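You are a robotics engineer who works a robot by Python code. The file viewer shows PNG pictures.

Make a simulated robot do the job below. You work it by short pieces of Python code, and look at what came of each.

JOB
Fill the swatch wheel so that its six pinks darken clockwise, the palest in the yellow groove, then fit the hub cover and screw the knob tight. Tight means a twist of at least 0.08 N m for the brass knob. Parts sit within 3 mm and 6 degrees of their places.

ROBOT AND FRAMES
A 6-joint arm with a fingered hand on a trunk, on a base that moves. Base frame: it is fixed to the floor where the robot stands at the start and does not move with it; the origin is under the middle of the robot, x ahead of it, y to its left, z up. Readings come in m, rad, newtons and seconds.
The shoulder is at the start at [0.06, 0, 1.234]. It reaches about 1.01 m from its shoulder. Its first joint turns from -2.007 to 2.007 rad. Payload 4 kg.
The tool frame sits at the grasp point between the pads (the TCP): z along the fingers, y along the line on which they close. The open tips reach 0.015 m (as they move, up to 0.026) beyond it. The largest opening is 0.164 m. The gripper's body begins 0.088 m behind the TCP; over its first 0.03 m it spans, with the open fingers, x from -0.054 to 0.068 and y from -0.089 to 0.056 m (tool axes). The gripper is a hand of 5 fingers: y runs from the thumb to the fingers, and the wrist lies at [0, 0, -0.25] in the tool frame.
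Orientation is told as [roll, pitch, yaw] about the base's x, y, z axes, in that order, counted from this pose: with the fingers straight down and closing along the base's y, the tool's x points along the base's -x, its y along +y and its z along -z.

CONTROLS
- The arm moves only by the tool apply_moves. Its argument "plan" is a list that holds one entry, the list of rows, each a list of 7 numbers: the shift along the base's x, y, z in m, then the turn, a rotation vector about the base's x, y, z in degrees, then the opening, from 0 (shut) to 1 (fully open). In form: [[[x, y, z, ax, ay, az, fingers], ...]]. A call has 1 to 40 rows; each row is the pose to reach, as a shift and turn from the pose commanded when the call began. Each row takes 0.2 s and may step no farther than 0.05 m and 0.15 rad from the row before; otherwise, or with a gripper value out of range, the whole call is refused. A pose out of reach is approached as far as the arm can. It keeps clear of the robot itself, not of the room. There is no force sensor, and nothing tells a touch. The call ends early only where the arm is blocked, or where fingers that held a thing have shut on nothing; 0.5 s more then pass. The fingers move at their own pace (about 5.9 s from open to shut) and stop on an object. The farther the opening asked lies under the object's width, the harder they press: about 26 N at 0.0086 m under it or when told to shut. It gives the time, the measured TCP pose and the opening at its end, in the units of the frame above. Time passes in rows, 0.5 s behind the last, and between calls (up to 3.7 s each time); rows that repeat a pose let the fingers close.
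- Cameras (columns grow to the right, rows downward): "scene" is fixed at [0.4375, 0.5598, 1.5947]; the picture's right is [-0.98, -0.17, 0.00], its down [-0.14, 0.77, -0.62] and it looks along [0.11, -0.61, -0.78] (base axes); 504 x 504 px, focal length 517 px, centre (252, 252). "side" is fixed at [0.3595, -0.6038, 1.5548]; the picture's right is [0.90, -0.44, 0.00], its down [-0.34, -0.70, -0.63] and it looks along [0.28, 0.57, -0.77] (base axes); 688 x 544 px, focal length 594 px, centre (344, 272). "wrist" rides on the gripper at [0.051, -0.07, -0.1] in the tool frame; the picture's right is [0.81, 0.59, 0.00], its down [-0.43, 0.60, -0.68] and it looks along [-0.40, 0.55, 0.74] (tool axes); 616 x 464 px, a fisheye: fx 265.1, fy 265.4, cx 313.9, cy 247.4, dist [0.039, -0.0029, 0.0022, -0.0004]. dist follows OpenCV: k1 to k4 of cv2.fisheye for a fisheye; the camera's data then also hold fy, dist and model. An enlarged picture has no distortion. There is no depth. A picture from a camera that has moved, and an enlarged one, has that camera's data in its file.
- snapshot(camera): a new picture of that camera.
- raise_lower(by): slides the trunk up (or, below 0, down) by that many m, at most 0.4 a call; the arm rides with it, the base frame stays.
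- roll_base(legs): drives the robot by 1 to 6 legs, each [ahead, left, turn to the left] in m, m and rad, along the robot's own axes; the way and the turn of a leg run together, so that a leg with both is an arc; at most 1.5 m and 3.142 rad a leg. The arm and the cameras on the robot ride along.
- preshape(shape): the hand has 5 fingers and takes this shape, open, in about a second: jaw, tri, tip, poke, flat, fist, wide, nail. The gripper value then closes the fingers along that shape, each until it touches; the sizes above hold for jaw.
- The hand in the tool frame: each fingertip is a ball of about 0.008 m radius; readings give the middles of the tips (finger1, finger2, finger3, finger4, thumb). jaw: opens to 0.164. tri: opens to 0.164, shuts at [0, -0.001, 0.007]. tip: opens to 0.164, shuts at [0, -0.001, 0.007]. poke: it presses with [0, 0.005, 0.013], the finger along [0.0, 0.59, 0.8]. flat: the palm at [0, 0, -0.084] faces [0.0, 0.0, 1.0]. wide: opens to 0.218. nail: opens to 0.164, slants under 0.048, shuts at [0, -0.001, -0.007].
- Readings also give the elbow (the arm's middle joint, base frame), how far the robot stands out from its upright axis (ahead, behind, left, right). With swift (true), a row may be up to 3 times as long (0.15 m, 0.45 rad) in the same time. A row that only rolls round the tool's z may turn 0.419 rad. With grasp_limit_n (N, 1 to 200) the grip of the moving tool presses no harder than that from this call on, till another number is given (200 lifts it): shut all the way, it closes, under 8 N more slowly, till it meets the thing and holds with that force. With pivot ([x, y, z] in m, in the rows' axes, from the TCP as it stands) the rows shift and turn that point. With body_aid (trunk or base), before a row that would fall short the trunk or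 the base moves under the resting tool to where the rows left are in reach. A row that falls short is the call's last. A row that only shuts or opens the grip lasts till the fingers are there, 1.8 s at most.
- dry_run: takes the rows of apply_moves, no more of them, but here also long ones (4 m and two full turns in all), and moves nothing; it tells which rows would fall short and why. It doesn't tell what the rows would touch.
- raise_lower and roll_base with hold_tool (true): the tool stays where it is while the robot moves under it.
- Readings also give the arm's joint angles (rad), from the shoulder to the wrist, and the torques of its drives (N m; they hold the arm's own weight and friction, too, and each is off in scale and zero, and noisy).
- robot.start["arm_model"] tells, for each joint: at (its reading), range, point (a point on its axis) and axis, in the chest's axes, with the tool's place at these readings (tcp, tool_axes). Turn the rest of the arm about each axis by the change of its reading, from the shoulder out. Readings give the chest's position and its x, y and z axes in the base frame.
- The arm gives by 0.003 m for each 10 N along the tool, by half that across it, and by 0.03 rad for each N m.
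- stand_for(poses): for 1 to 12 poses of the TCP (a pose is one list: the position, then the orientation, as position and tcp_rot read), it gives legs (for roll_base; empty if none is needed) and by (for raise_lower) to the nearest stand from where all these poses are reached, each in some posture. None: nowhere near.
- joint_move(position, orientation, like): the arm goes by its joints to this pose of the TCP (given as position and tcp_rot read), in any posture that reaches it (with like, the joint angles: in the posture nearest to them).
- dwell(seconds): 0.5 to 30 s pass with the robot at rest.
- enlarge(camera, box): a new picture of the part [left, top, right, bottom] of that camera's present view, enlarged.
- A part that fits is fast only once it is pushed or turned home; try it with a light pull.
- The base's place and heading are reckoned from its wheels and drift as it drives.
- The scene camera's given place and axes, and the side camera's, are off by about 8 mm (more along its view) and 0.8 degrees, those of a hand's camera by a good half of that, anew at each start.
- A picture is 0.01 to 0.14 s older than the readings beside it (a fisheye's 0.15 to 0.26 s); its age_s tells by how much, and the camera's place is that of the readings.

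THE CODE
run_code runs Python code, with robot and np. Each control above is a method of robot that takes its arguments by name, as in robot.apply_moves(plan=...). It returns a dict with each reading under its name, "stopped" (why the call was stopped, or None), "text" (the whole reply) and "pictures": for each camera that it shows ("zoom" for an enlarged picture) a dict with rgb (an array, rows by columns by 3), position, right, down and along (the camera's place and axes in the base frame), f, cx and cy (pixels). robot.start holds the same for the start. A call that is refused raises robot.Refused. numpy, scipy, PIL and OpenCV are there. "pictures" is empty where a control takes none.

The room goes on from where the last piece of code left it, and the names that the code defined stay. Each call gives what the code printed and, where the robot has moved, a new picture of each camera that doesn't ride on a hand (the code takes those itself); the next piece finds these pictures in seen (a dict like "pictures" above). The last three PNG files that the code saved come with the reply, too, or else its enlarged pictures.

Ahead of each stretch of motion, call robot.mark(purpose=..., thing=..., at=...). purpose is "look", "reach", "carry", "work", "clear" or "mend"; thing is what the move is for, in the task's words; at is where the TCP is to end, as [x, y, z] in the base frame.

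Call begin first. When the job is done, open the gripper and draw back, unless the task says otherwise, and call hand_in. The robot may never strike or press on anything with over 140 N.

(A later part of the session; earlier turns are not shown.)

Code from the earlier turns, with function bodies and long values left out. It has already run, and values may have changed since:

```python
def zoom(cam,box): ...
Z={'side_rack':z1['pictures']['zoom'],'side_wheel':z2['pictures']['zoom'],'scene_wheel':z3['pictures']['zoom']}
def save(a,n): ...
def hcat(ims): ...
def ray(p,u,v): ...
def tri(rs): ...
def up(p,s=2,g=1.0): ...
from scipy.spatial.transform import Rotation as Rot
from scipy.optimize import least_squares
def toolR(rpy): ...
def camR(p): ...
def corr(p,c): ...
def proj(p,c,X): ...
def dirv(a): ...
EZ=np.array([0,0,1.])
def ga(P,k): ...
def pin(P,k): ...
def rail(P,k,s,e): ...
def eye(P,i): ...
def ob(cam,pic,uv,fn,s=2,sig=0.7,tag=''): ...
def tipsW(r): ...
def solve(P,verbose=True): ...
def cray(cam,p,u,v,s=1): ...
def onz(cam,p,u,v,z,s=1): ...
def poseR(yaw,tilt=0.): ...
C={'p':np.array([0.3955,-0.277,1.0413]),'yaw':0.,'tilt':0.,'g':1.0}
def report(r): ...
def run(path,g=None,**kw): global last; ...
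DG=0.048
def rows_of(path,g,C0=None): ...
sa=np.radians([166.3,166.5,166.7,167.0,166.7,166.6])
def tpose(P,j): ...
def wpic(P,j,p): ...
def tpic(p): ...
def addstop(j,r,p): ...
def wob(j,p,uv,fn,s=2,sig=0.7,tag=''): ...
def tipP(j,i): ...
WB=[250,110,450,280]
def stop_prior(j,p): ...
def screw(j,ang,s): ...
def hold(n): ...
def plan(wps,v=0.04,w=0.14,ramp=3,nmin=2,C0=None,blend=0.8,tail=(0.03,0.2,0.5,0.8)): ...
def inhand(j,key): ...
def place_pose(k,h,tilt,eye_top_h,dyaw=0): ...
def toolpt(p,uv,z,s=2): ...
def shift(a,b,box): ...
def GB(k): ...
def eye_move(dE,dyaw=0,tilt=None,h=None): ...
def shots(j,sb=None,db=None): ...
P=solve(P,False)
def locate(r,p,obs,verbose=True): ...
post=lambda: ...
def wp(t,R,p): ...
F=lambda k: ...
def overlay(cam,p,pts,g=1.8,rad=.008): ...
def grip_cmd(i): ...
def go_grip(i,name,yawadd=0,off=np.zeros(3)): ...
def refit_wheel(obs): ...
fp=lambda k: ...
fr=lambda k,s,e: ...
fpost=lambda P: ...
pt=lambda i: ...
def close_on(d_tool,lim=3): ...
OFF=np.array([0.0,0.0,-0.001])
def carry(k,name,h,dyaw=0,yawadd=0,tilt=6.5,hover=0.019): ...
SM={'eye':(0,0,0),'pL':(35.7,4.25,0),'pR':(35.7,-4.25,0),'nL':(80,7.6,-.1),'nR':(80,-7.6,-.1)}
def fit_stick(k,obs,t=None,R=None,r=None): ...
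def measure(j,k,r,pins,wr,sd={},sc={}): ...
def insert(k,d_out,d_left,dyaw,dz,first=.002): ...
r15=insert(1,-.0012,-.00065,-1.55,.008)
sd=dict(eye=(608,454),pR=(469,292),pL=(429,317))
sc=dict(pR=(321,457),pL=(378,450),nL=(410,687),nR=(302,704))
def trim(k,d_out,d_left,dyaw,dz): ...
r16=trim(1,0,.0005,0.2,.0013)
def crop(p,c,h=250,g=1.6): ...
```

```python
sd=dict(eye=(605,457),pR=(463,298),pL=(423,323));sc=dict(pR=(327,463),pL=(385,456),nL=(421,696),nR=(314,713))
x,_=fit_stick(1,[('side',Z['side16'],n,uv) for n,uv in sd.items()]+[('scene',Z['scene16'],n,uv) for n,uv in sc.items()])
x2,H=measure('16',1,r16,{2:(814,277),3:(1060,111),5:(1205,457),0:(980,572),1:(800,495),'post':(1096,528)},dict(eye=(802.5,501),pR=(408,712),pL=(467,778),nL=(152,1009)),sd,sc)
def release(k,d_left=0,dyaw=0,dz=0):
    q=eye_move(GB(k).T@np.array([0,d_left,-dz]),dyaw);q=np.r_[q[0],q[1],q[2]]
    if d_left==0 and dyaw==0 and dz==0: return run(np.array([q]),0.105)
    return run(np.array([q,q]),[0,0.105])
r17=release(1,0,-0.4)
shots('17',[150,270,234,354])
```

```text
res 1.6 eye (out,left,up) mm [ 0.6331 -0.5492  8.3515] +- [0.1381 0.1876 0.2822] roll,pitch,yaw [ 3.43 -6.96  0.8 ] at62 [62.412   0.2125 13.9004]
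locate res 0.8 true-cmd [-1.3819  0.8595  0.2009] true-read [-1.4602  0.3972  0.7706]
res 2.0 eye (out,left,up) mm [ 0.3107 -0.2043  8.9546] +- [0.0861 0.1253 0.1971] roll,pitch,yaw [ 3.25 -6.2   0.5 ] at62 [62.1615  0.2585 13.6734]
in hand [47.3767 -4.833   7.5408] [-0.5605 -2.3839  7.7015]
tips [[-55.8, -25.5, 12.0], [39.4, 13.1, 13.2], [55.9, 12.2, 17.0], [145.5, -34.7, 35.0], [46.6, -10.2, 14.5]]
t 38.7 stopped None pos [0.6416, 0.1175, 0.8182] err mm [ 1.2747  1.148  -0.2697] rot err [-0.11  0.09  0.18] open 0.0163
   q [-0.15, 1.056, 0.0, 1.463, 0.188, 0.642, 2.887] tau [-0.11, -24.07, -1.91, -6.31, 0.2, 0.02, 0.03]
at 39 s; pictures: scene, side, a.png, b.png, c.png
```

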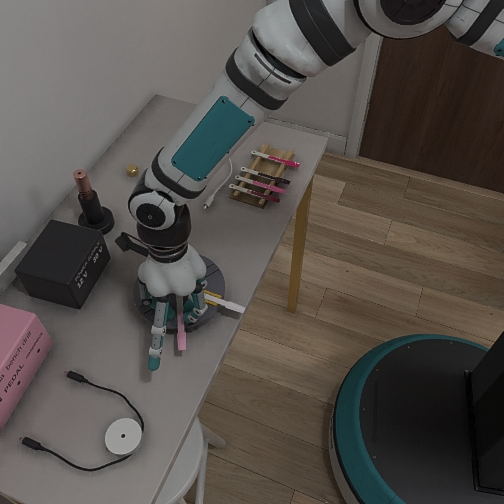

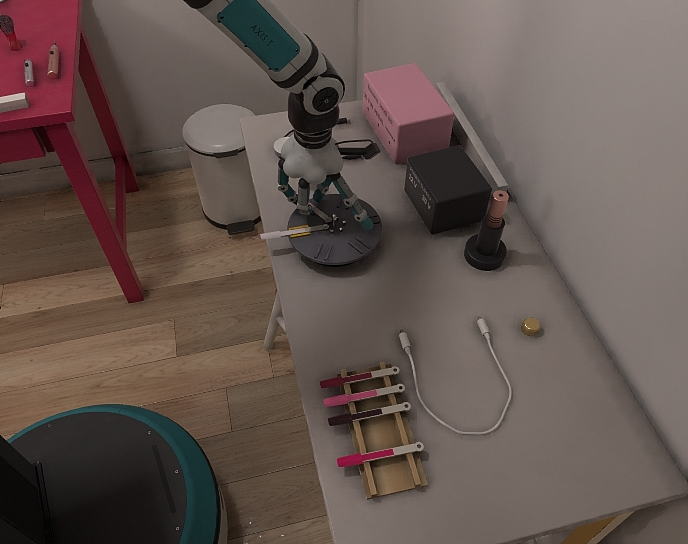

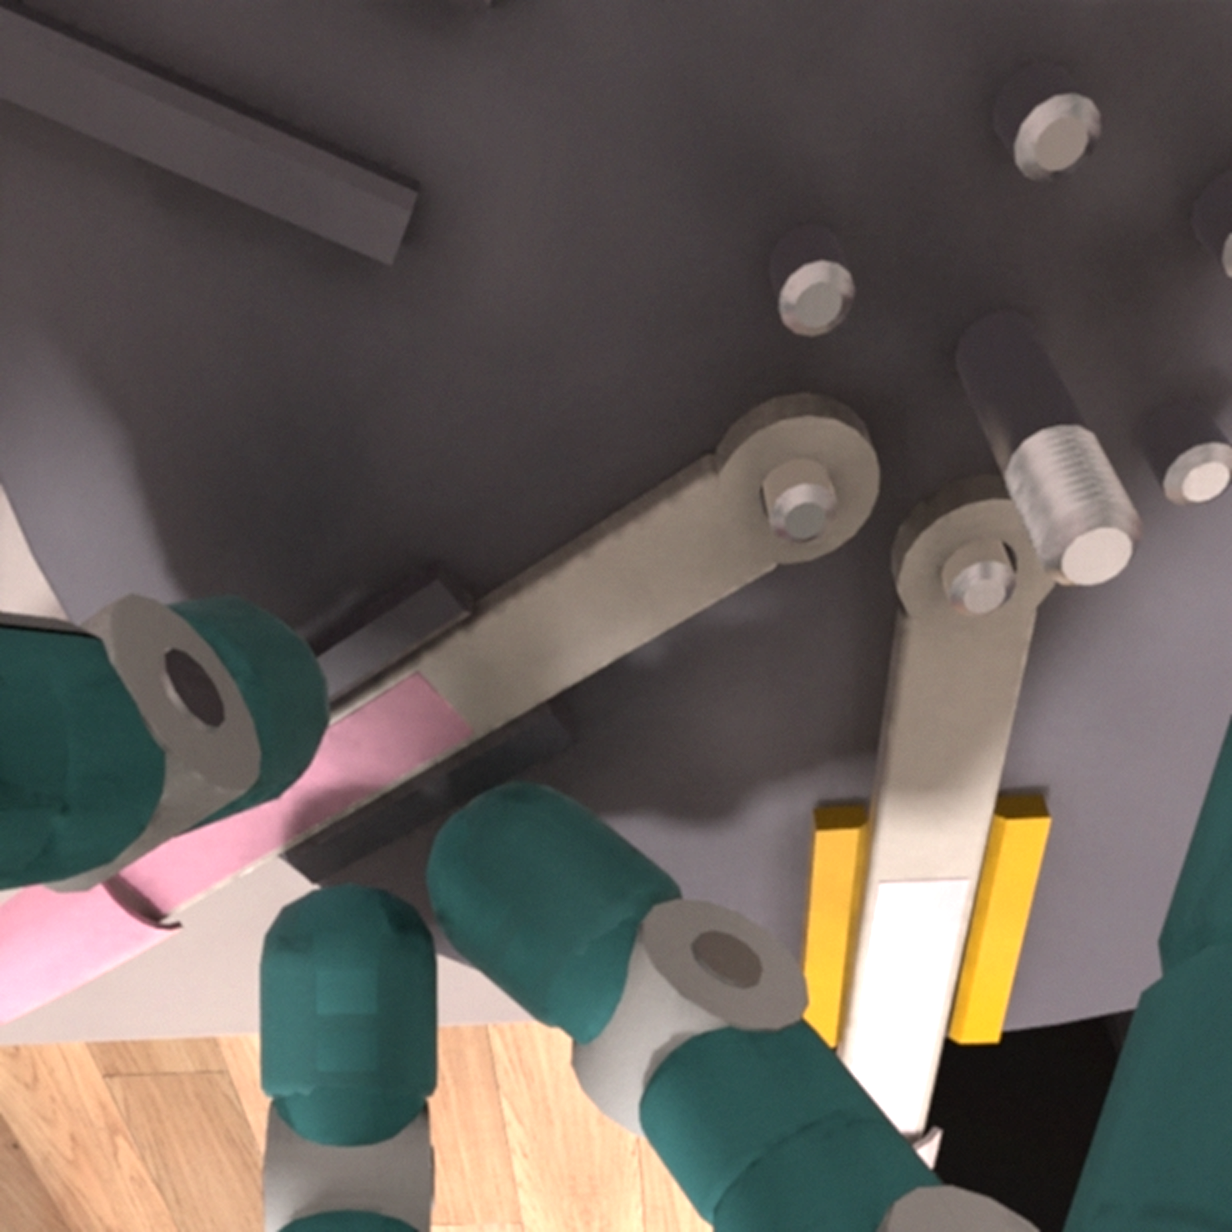

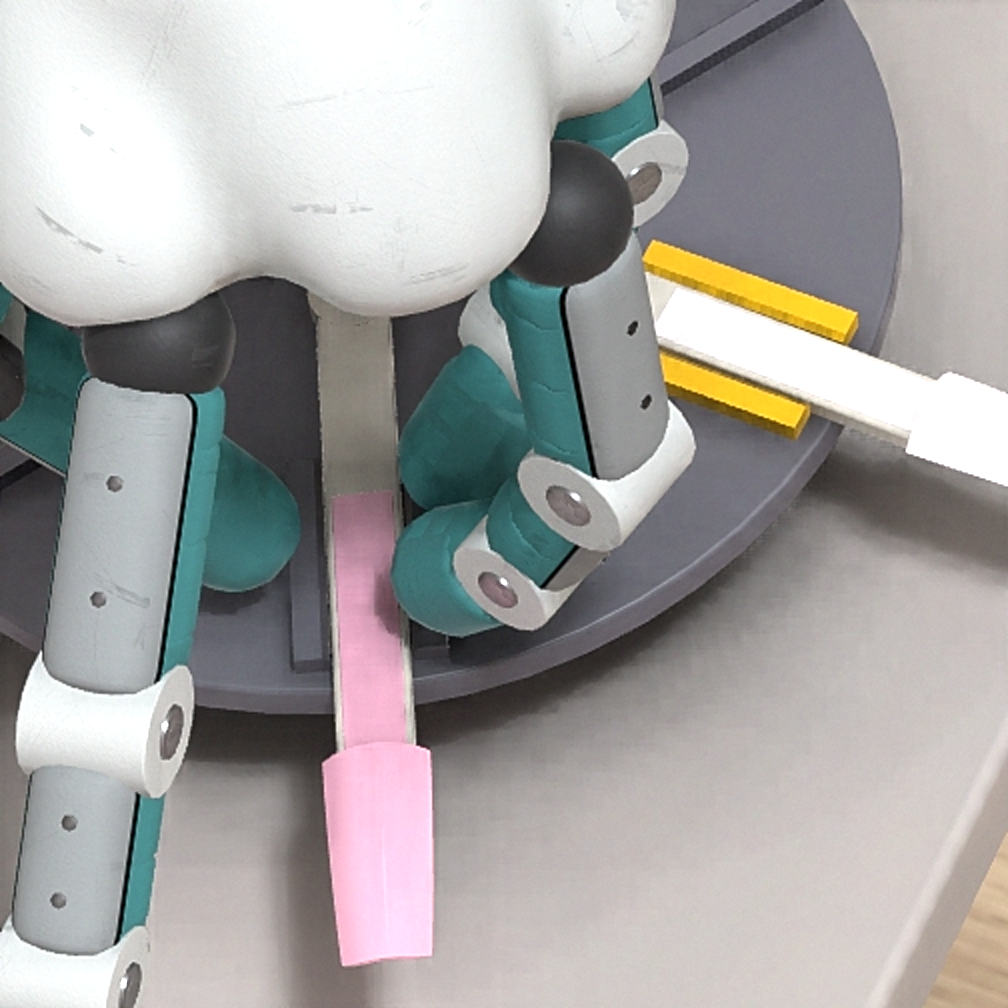

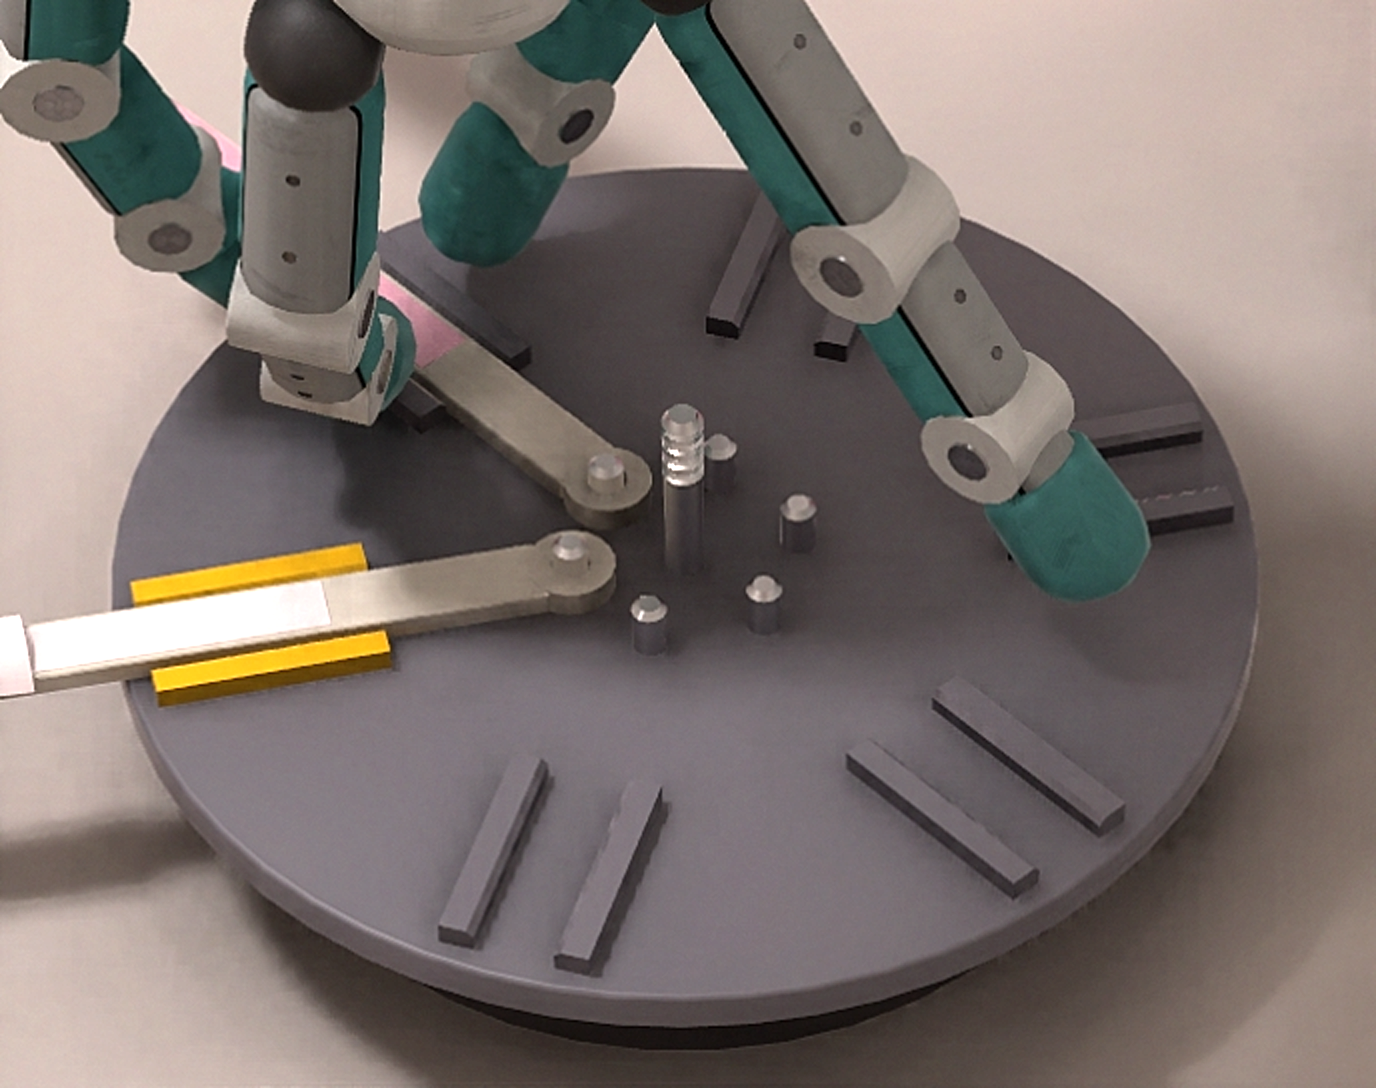

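```python
measure('17',1,r17,{2:(819,304),3:(1062,141),5:(1205,482),0:(983,592),1:(804,520),'post':(1098,555)},dict(pR=(417,672),pL=(472,733),nL=(181,925)),dict(pR=(466,340)),dict(pR=(334,497),pL=(391,490),nL=(431,750),nR=(322,764)))
Z['bs']=zoom('side',[350,55,540,280]);Z['bc']=zoom('scene',[0,160,200,440])
save(up(Z['bs'],2,1.8),'a.png');save(up(Z['bc'],2,1.8),'b.png')
```

```text
locate res 1.1 true-cmd [ 0.1545  0.7189 -0.1028] true-read [-1.1202 -0.4291  0.1669]
res 1.4 eye (out,left,up) mm [ 0.4267 -0.3887  4.1631] +- [0.0957 0.2102 0.3743] roll,pitch,yaw [-0.18  0.53  0.37] at62 [62.4042  0.0024  1.5886]
in hand [47.274  -3.246  12.0499] [-0.3075 -0.7596 17.8658]
tips [[-66.9, -29.1, 19.5], [38.1, 15.2, 12.8], [56.3, 12.5, 17.1], [153.5, -39.9, 42.6], [46.8, -15.2, 14.3]]
at 39 s; pictures: a.png, b.png
```

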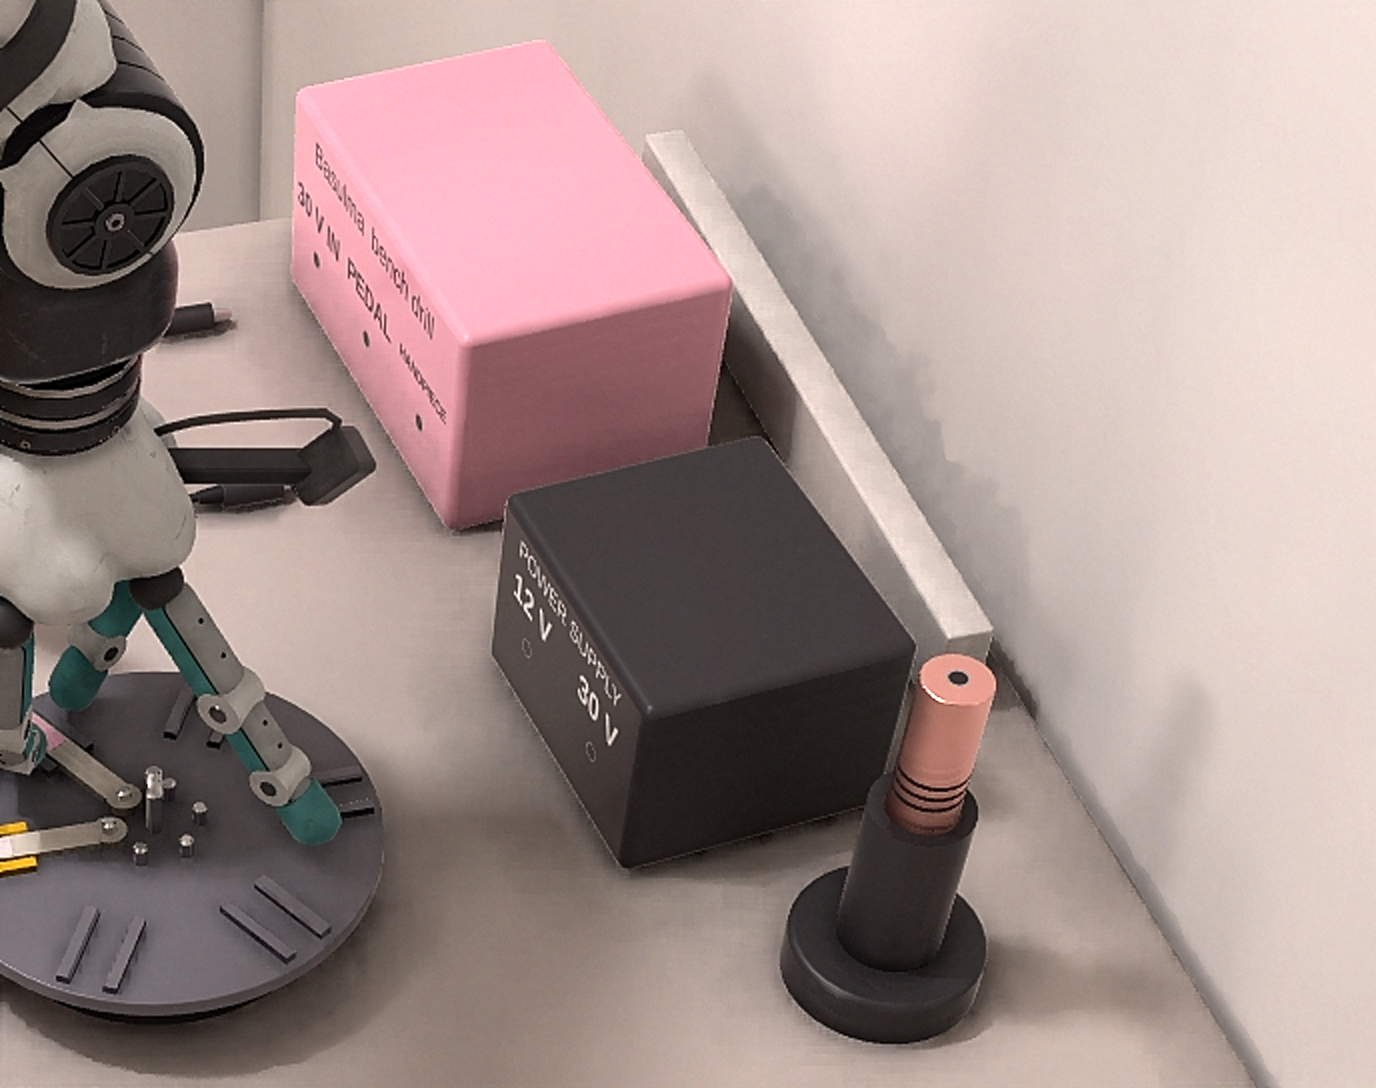

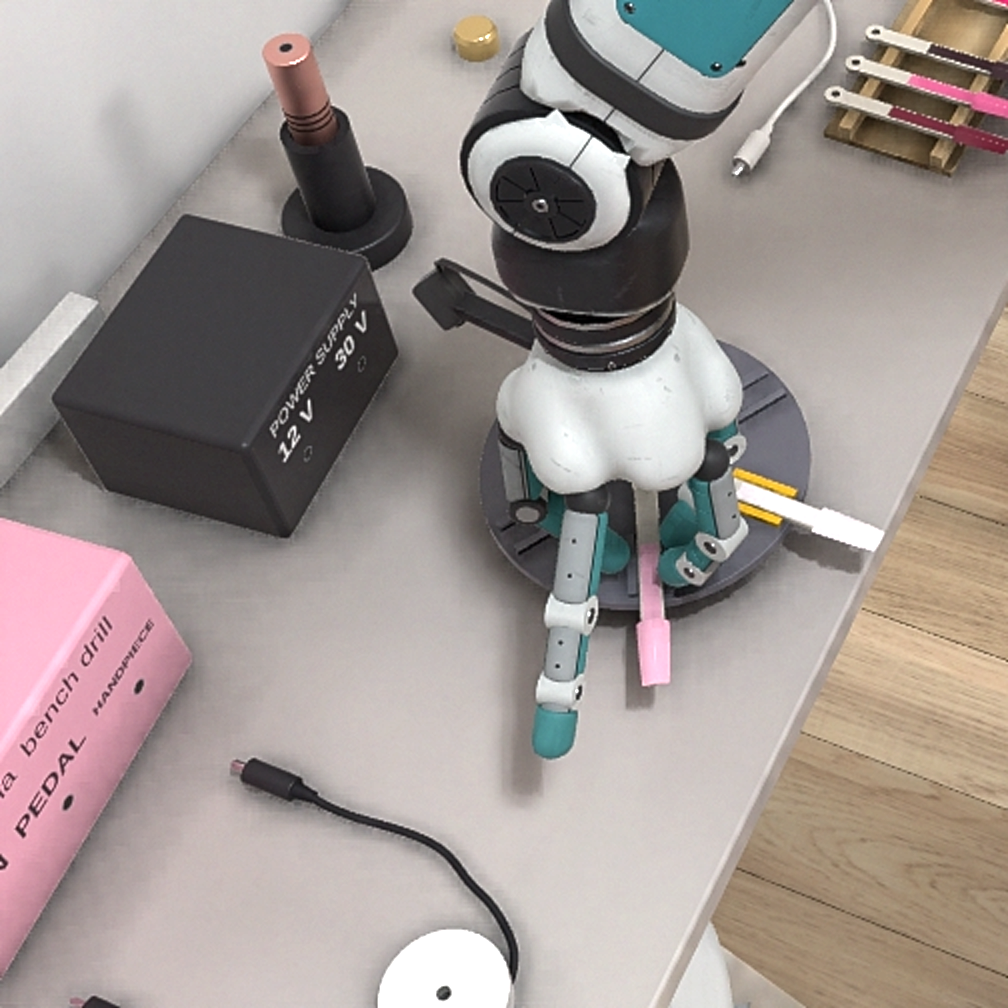

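```python
for n,a,b in [('black -y',(647,713),(364,259)),('black +y',(510,499),(247,446)),('pink',(463,343),(126,555)),('drill',(958,678),(287,47)),('black foot',(626,868),(398,358))]:
    print(n,tri([cray('side',Z['bs'],*a,2),cray('scene',Z['bc'],*b,2)]))
def grip_cmd(i,flip=False):
    yaw=np.degrees(sa[i])-360+(180 if flip else 0)
    return eye(P,i)+dirv(sa[i])*DG-poseR(yaw)@np.array([0,-.0016,.0057])-np.array([.0007,.0001,-.0008]),yaw
def go_grip(i,name,flip=False):
    gp,yaw=grip_cmd(i,flip)
    robot.mark(purpose='reach',thing=name,at=[float(x) for x in gp])
    path=plan([(C['p']+EZ*0.025,C['yaw'],C['tilt']),(np.r_[C['p'][:2],0.872],C['yaw'],C['tilt']*.5),(np.r_[gp[:2],0.86],yaw,0),(gp+EZ*.022,yaw,0),(gp,yaw,0)],v=[.02,.03,.045,.025,.007],blend=0.6)
    print(len(path));return run(path,0.105)
r18=go_grip(1,'mid pink swatch');print(r18['fingertips'])
Z['w18']=zoom('wrist',WB);save(up(Z['w18'],2,1.3),'a.png')
```

```text
black -y (array([ 0.8229, -0.009 ,  0.8433]), [0.0005, 0.0005])
black +y (array([0.8371, 0.1133, 0.8434]), [0.0002, 0.0002])
pink (array([0.8585, 0.1886, 0.8582]), [0.001, 0.001])
drill (array([ 0.8814, -0.0925,  0.9062]), [0.0003, 0.0003])
black foot (array([ 0.8241, -0.0083,  0.7603]), [0.0009, 0.0009])
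20
t 43.6 stopped None pos [0.5658, -0.2524, 0.7862] err mm [ 0.032   1.4296 -0.6161] rot err [ 0.23  0.24 -0.06] open 0.017
   q [0.464, 1.073, 0.0, 1.543, 0.002, 0.529, 1.34] tau [-0.33, -23.87, -1.91, -5.54, 0.16, -0.04, 0.11]
[[0.1119, -0.0353, -0.0095], [0.0091, 0.0136, 0.0061], [-0.0091, 0.0122, 0.0054], [-0.1121, -0.036, -0.0107], [-0.0006, -0.0159, 0.0072]]
at 44 s; pictures: scene, side, a.png
```

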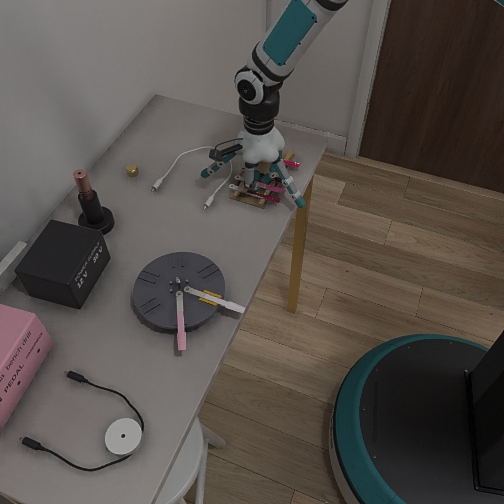

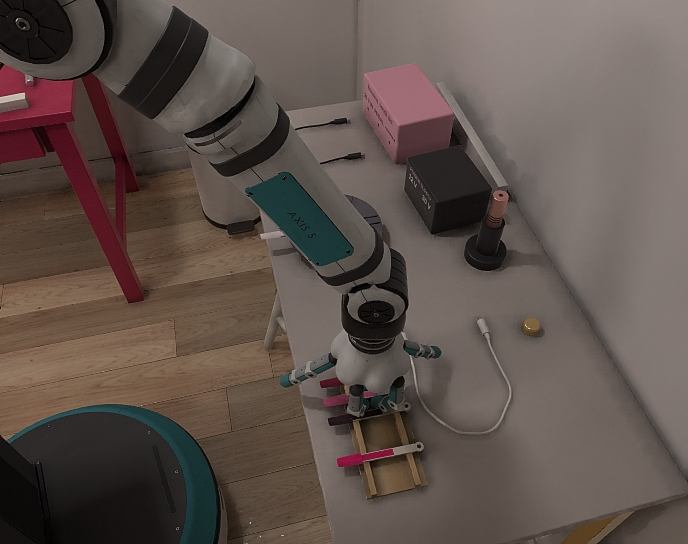

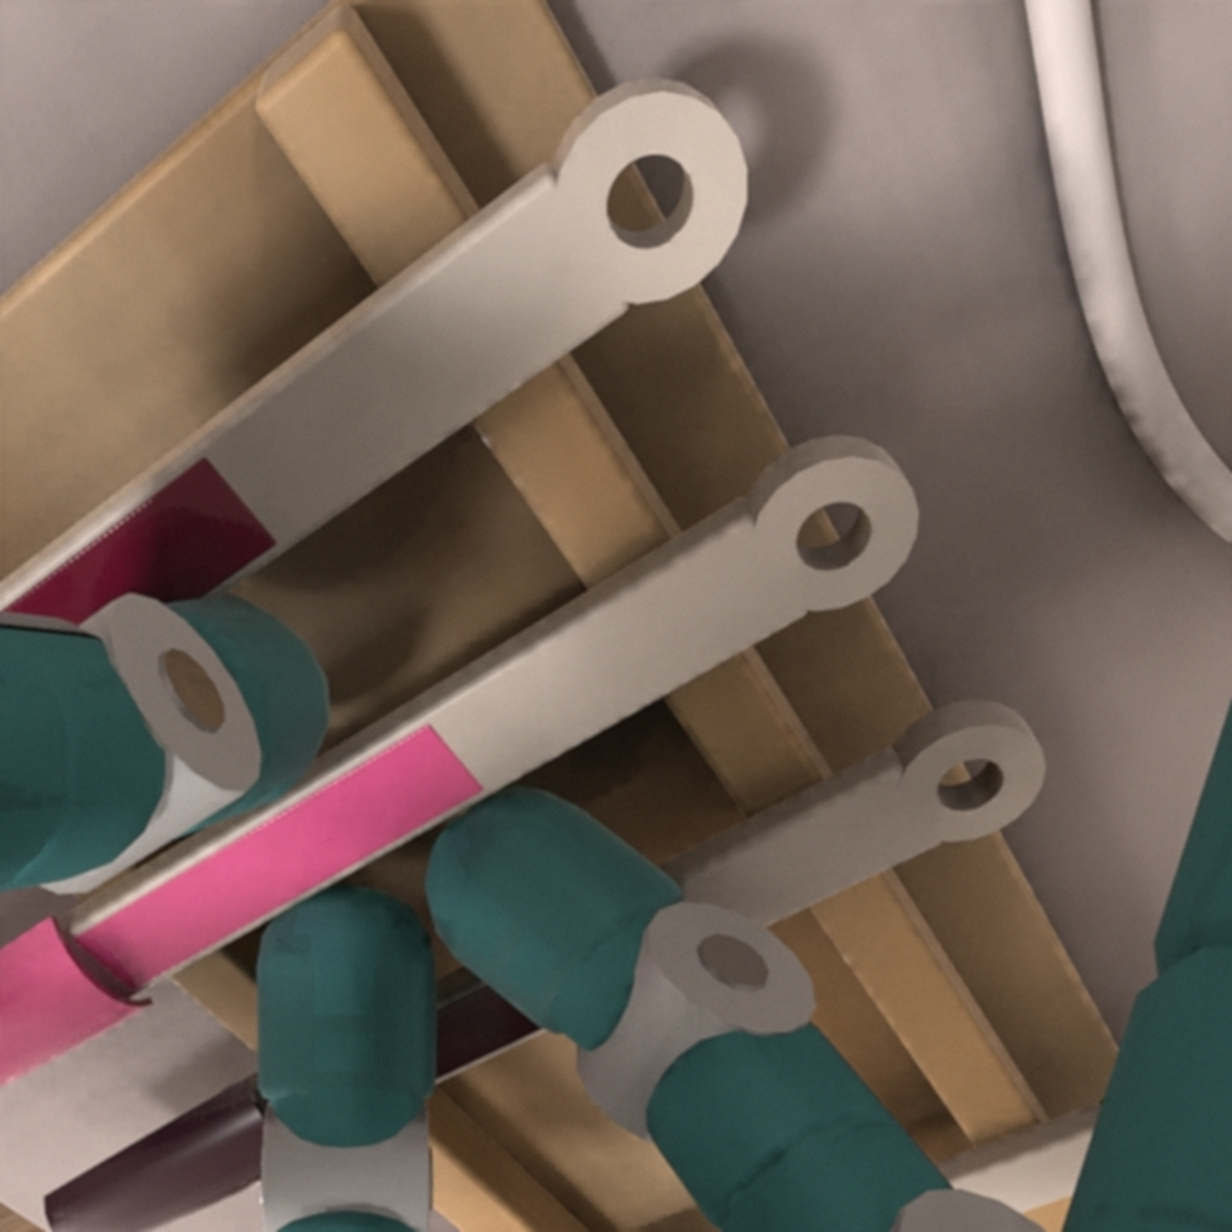

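```python
t,R=locate(r18,Z['w18'],[(eye(P,1),(832.5,536)),(pt(1),(456,757)),(eye(P,0),(650,201)),(eye(P,2),(970,784))])
print('eye',R.T@(eye(P,1)-t)*1000,'grip',R.T@(eye(P,1)+dirv(sa[1])*DG-t)*1000)
r=run(hold(1),0.0,grasp_limit_n=3);print(r['fingertips'])
Z['w19']=zoom('wrist',WB)
assert 0.007<r['opening']<0.0115
def carry(k,name,h,dyaw=0,yawadd=0,tilt=6.5,hover=0.017):
    pp,yaw=place_pose(k,h,tilt,hover,dyaw);pp=pp-OFF;yaw+=yawadd
    robot.mark(purpose='carry',thing=name,at=[float(x) for x in pp-EZ*(hover-.009)])
    path=plan([(C['p']+EZ*.02,C['yaw'],0),(np.r_[C['p'][:2],0.86],C['yaw'],0),(np.r_[pp[:2],0.875],yaw,tilt),(pp+EZ*.01,yaw,tilt),(pp,yaw,tilt)],v=[.01,.03,.045,.025,.006],w=0.145,blend=.6,tail=(0.01,.1,.4,.8))
    print(len(path),pp,yaw)
    d=robot.dry_run(plan=[rows_of(path if len(path)<=40 else path[1::2],0)])['text'];print(d.split('\n')[0]);assert d.startswith('every')
    if len(path)>40:
        n=len(path)-40;run(path[:n],0.0);path=path[n:]
    return run(path,0.0)
OFF=np.array([-0.0005,0.0007,-0.0008])
r20=carry(2,'mid pink swatch',np.array([.048,-.002,.006]),0.3);print(r20['fingertips'])
shots('20',[118,245,208,335],[290,170,404,260])
```

```text
locate res 0.9 true-cmd [ 0.2624  0.3299 -0.2487] true-read [ 0.2304 -1.0996  0.3674]
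eye [48.5106 -1.4769  6.0032] grip [ 0.5112 -1.4744  6.2498]
t 44.8 stopped None pos [0.5658, -0.2523, 0.7861] err mm [ 0.032   1.5296 -0.7161] rot err [ 0.23  0.24 -0.06] open 0.0112
   q [0.464, 1.073, 0.0, 1.543, 0.002, 0.529, 1.34] tau [0.12, -23.66, -1.81, -5.57, 0.15, 0.01, 0.04]
[[0.107, -0.0346, -0.005], [0.0082, 0.0108, 0.0058], [-0.0083, 0.0112, 0.0064], [-0.1073, -0.0342, -0.0055], [0.0002, -0.013, 0.0073]]
40 [0.7021 0.1048 0.8261] 47.502998819808795
every row is in reach
t 53.6 stopped None pos [0.7027, 0.1049, 0.8239] err mm [ 0.5574  0.1371 -2.2231] rot err [-0.06  0.14 -0.17] open 0.0103
   q [-0.134, 1.112, 0.0, 1.318, 0.124, 0.627, -2.361] tau [0.06, -25.19, -1.98, -7.22, 0.22, 0.0, 0.02]
[[0.107, -0.0346, -0.005], [0.0082, 0.0108, 0.0058], [-0.0078, 0.0108, 0.0067], [-0.1017, -0.0328, -0.0019], [0.0002, -0.013, 0.0073]]
at 54 s; pictures: scene, side, a.png, b.png, c.png
```

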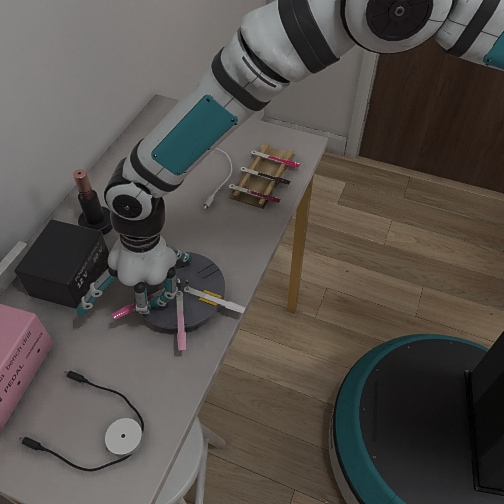

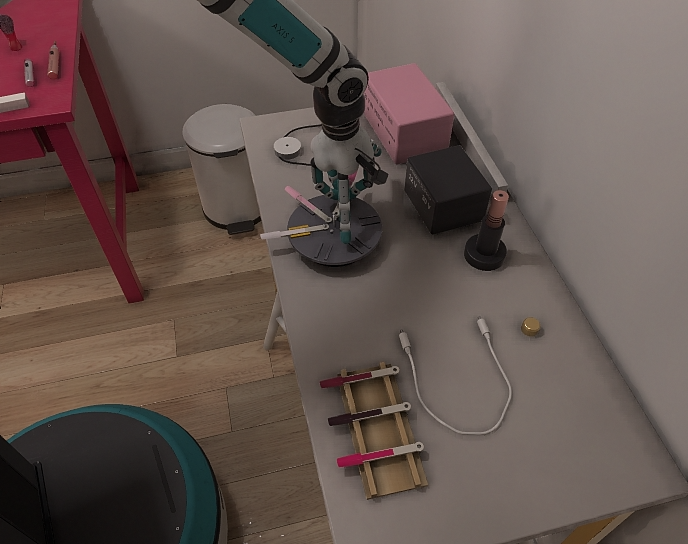

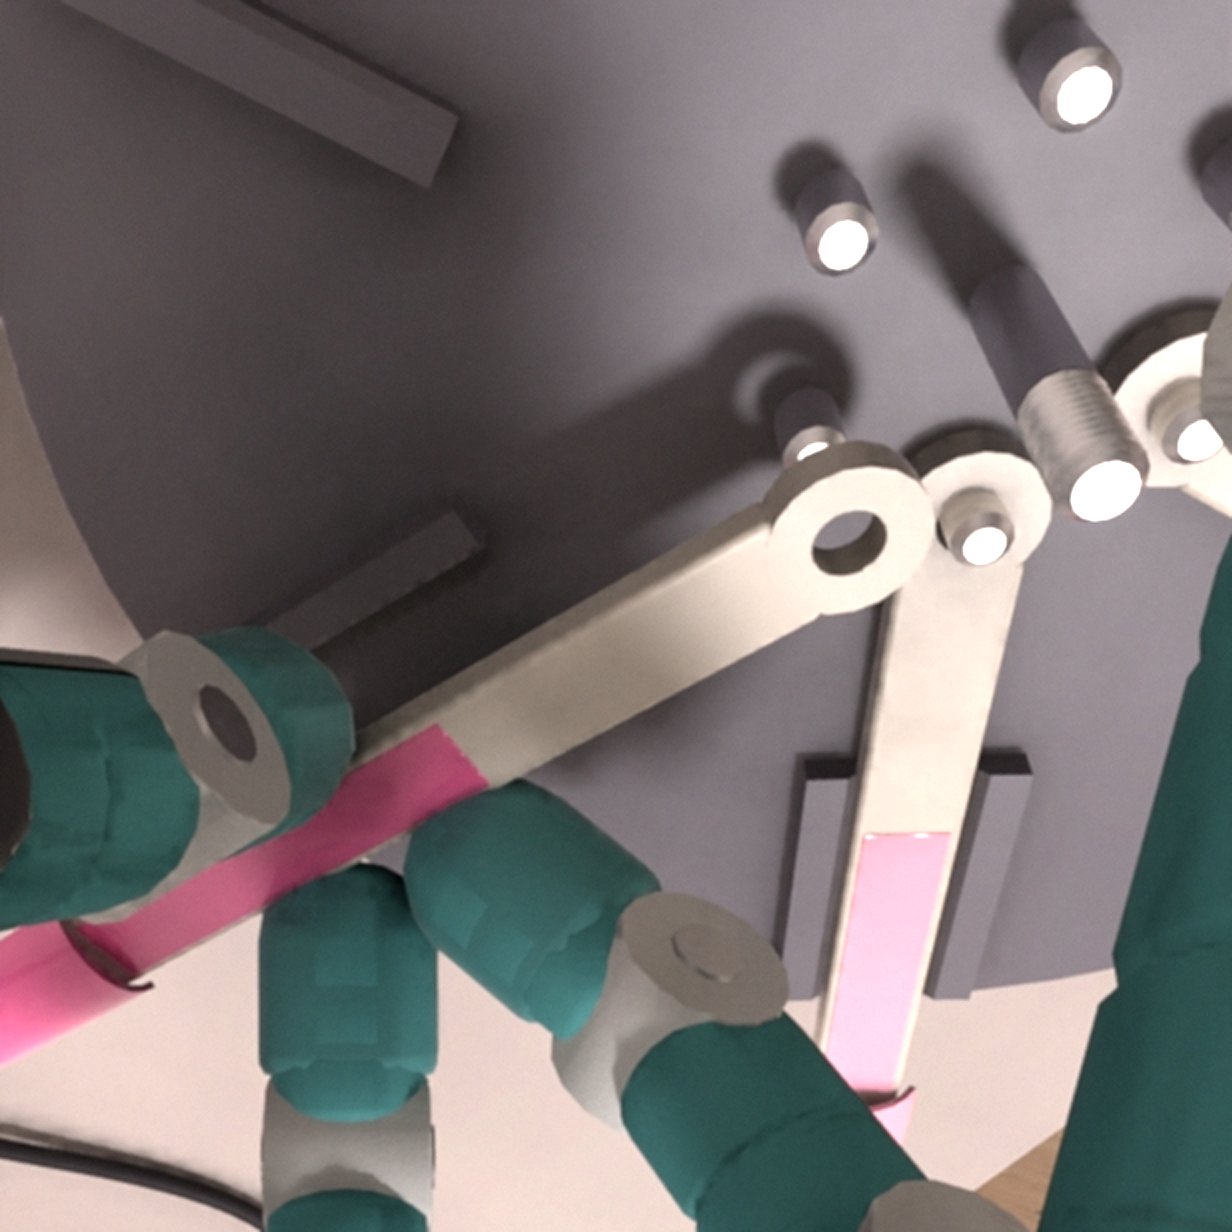

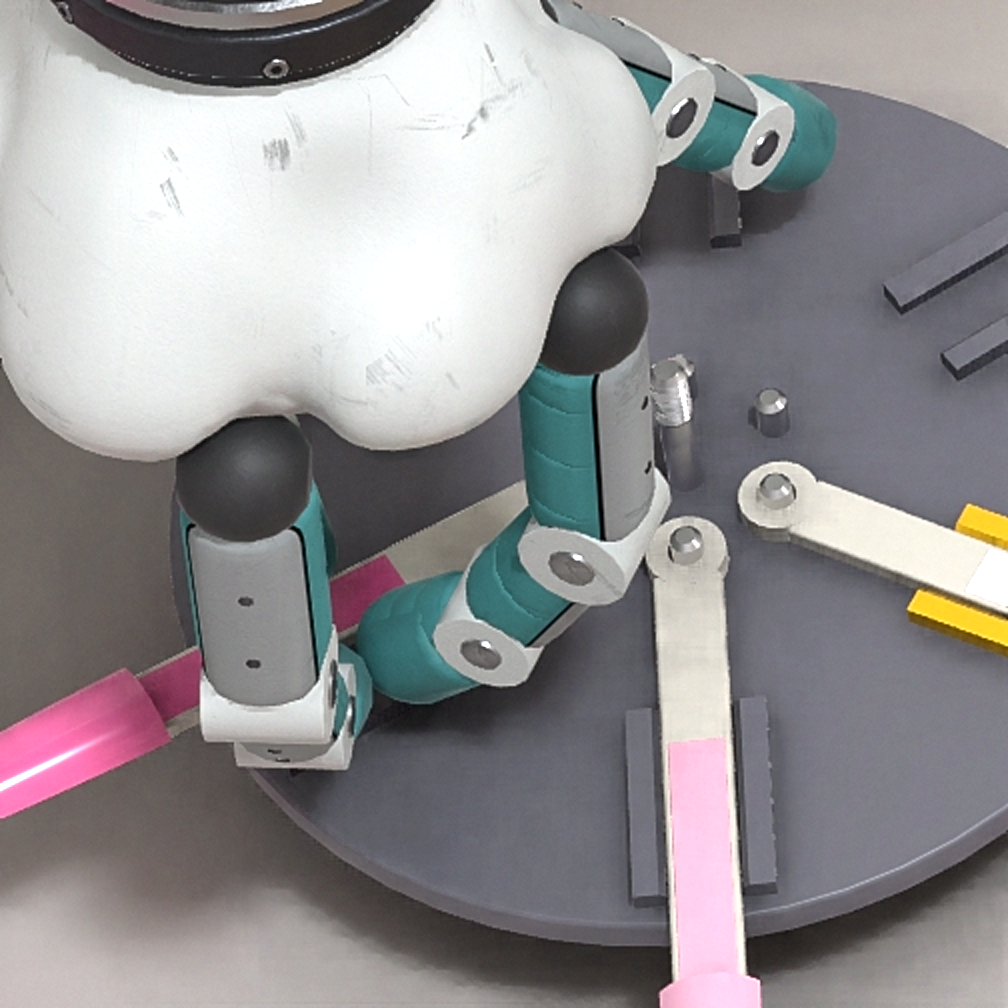

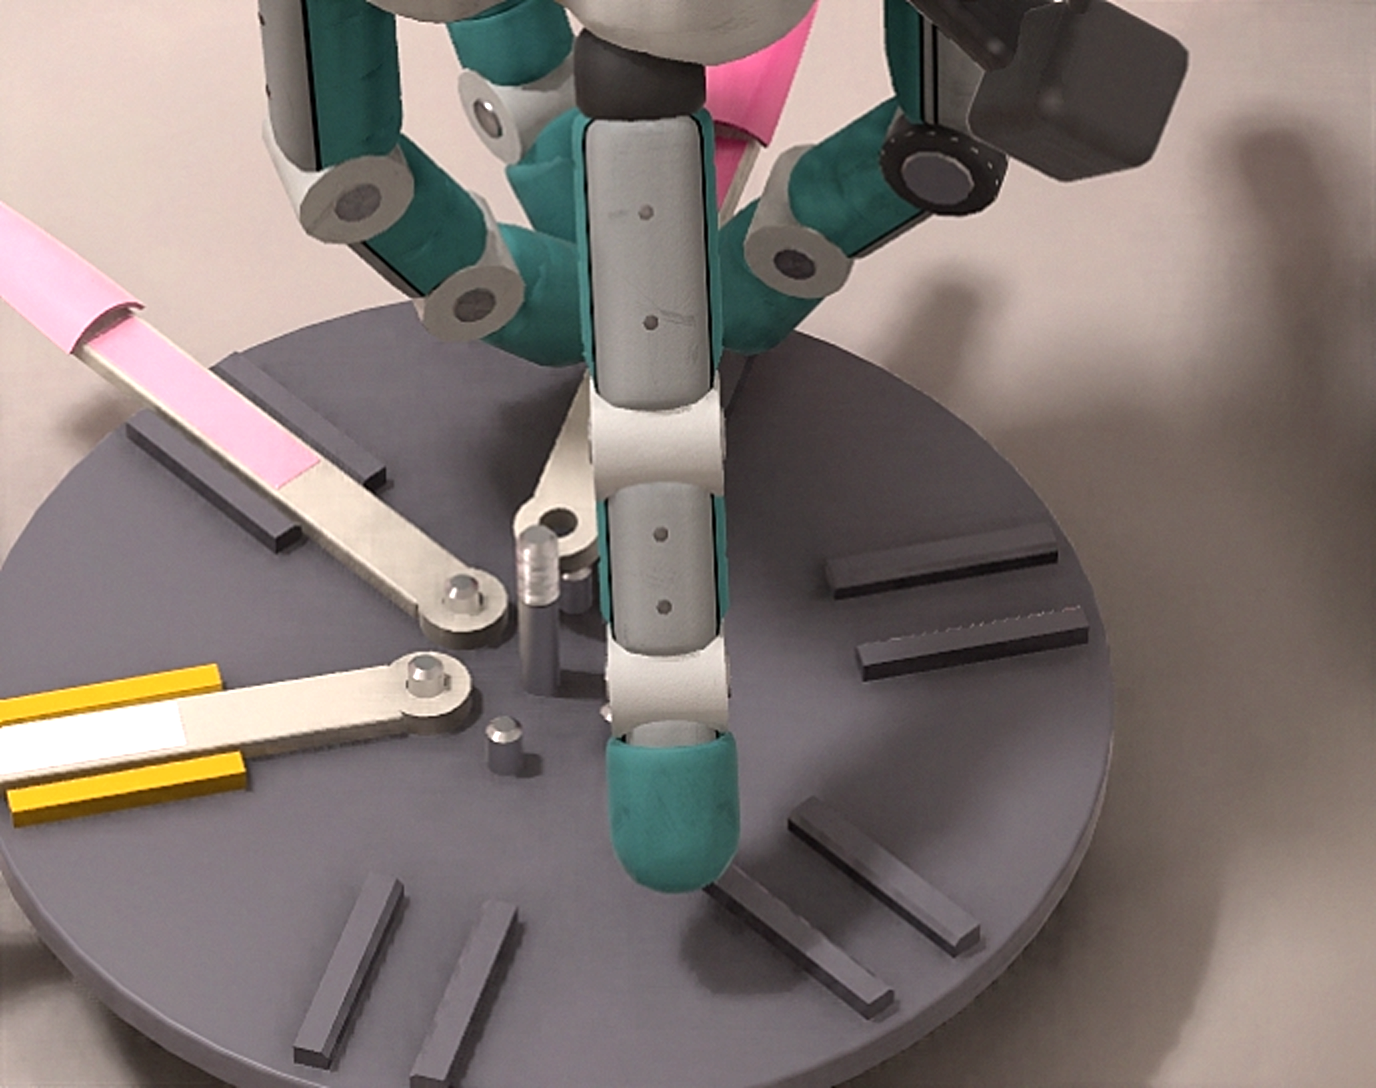

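```python
def fixed_only(j,k,sd,sc): return fit_stick(k,[('side',Z['side'+j],n,uv) for n,uv in sd.items()]+[('scene',Z['scene'+j],n,uv) for n,uv in sc.items()])
sd=dict(eye=(558,521),nR=(768,147));sc=dict(pR=(385,555),nR=(126,668),nL=(170,739))
fixed_only('20',2,sd,sc)
x,H=measure('20',2,r20,{3:(843,245),4:(1085,95),1:(985,546),'post':(1105,491)},dict(eye=(849,543),pR=(439,725),pL=(488,784),nL=(154,986)),sd,sc)
```

```text
res 1.9 eye (out,left,up) mm [-1.2272  1.8679 17.2605] +- [0.1194 0.1939 0.2926] roll,pitch,yaw [-1.61 -4.23 -0.87] at62 [60.7438  0.9336 19.8546]
locate res 0.9 true-cmd [-0.5602  2.2572 -1.1395] true-read [-1.1176  2.12    1.0836]
res 3.7 eye (out,left,up) mm [-0.8631  2.1723 17.7315] +- [0.0915 0.1614 0.2498] roll,pitch,yaw [-1.23 -4.09 -0.94] at62 [61.1131  1.1547 20.1647]
in hand [49.8177 -1.0314  4.7707] [ 1.8661 -1.934   6.7274]
tips [[-58.7, -31.6, 21.0], [40.6, 14.1, 21.4], [56.6, 14.2, 22.3], [149.1, -29.1, 41.3], [48.8, -9.6, 20.8]]
at 54 s; pictures: none, as the robot has not moved
```

```python
sc=dict(pR=(385,555),nL=(170,739))
fixed_only('20',2,sd,sc)
x,H=measure('20',2,r20,{3:(843,245),4:(1085,95),1:(985,546),'post':(1105,491)},dict(eye=(849,543),pR=(439,725),pL=(488,784),nL=(154,986)),sd,sc)
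```

```text
res 1.3 eye (out,left,up) mm [-1.0329  1.8243 17.2145] +- [0.1423 0.1966 0.2963] roll,pitch,yaw [ 0.29 -4.26 -0.69] at62 [60.9399  1.0721 19.8226]
locate res 0.9 true-cmd [-0.5602  2.2572 -1.1395] true-read [-1.1176  2.12    1.0836]
res 3.8 eye (out,left,up) mm [-0.7071  2.141  17.7171] +- [0.0993 0.1633 0.2517] roll,pitch,yaw [ 0.12 -3.97 -0.81] at62 [61.2765  1.2622 20.0114]
in hand [49.6645 -1.0632  4.8025] [ 1.7161 -1.8951  6.8665]
tips [[-58.7, -31.6, 21.0], [40.6, 14.1, 21.4], [56.6, 14.2, 22.3], [149.1, -29.1, 41.3], [48.8, -9.6, 20.8]]
at 54 s; pictures: none, as the robot has not moved
```

```python
def fit_stick(k,obs,t=None,R=None,r=None,verbose=False):
    Bk=GB(k);f0=F(k)
    def W(x,m): return f0+Bk.T@(x[:3]+Rot.from_rotvec(x[3:6]).apply(np.array(m)/1000))
    def res(x): return np.concatenate([(proj(p,P[c],W(x,SM[n])+(x[6:] if c=='wrist' else 0))-np.array(uv)/2)/(1.0 if c=='wrist' else .7) for c,p,n,uv in obs]+[[x[3]/.15,(x[4]+.1)/.1],x[6:]/.0005])
    s=least_squares(res,np.array([0,0,.015,0,-.1,0,0,0,0]),x_scale=.01);x=s.x
    sd=np.sqrt(np.diag(np.linalg.inv(s.jac.T@s.jac)))
    if np.abs(s.fun).max()>2: print([(o[0],o[2],s.fun[2*i:2*i+2].round(1).tolist()) for i,o in enumerate(obs)])
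    print('res',np.abs(s.fun).max().round(1),'eye (out,left,up) mm',(x[:3]*1000).round(2),'+-',(sd[:3]*1000).round(2),'roll,pitch,yaw',np.degrees(x[3:6]).round(2),'at62',(Bk@(W(x,(62,0,-2))-f0)*1000).round(2),'lag',(Bk@x[6:]*1000).round(2))
    h=None
    if t is not None:
        t=t-x[6:]
        h=R.T@(W(x,(0,0,0))-t);print('in hand',h*1000,R.T@(W(x,(48,0,0))-t)*1000);print('tips',(((t+np.array(r['fingertips'])@R.T)-f0)@Bk.T*1000).round(1).tolist())
    return x,h
pins20={3:(843,245),4:(1085,95),1:(985,546),'post':(1105,491)};wr=dict(eye=(849,543),pR=(439,725),pL=(488,784),nL=(154,986))
measure('20',2,r20,pins20,wr)
x,H=measure('20',2,r20,pins20,wr,sd,sc)
Z['scene20c']=zoom('scene',[105,275,165,335]);save(up(Z['scene20c'],2,1.5),'a.png')
Z['w20c']=zoom('wrist',[290,150,420,240]);save(up(Z['w20c'],2,1.2),'b.png')
```

```text
locate res 0.9 true-cmd [-0.5602  2.2572 -1.1395] true-read [-1.1176  2.12    1.0836]
res 0.9 eye (out,left,up) mm [-0.42  1.73 18.8 ] +- [0.54 0.74 1.02] roll,pitch,yaw [-6.29 -3.2  -0.35] at62 [61.6   1.33 20.29] lag [ 0. -0.  0.]
in hand [49.2543 -1.4704  3.7547] [ 1.3311 -1.7652  6.4526]
tips [[-58.7, -31.6, 21.0], [40.6, 14.1, 21.4], [56.6, 14.2, 22.3], [149.1, -29.1, 41.3], [48.8, -9.6, 20.8]]
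locate res 0.9 true-cmd [-0.5602  2.2572 -1.1395] true-read [-1.1176  2.12    1.0836]
[('wrist', 'eye', [-0.1, 0.8]), ('wrist', 'pR', [0.0, -1.7]), ('wrist', 'pL', [1.3, -0.9]), ('wrist', 'nL', [-1.1, 1.3]), ('side', 'eye', [0.5, -0.7]), ('side', 'nR', [1.0, -0.8]), ('scene', 'pR', [1.3, -0.3]), ('scene', 'nL', [0.4, 1.6])]
res 2.1 eye (out,left,up) mm [-1.1   1.83 17.37] +- [0.13 0.17 0.27] roll,pitch,yaw [-3.68 -3.92 -0.92] at62 [60.89  0.84 19.64] lag [0.84 0.63 0.31]
in hand [49.2207 -0.7453  4.8919] [ 1.2728 -1.5597  6.9735]
tips [[-59.5, -32.2, 20.7], [39.7, 13.5, 21.1], [55.7, 13.6, 22.0], [148.2, -29.8, 41.0], [47.9, -10.3, 20.5]]
at 54 s; pictures: a.png, b.png
```

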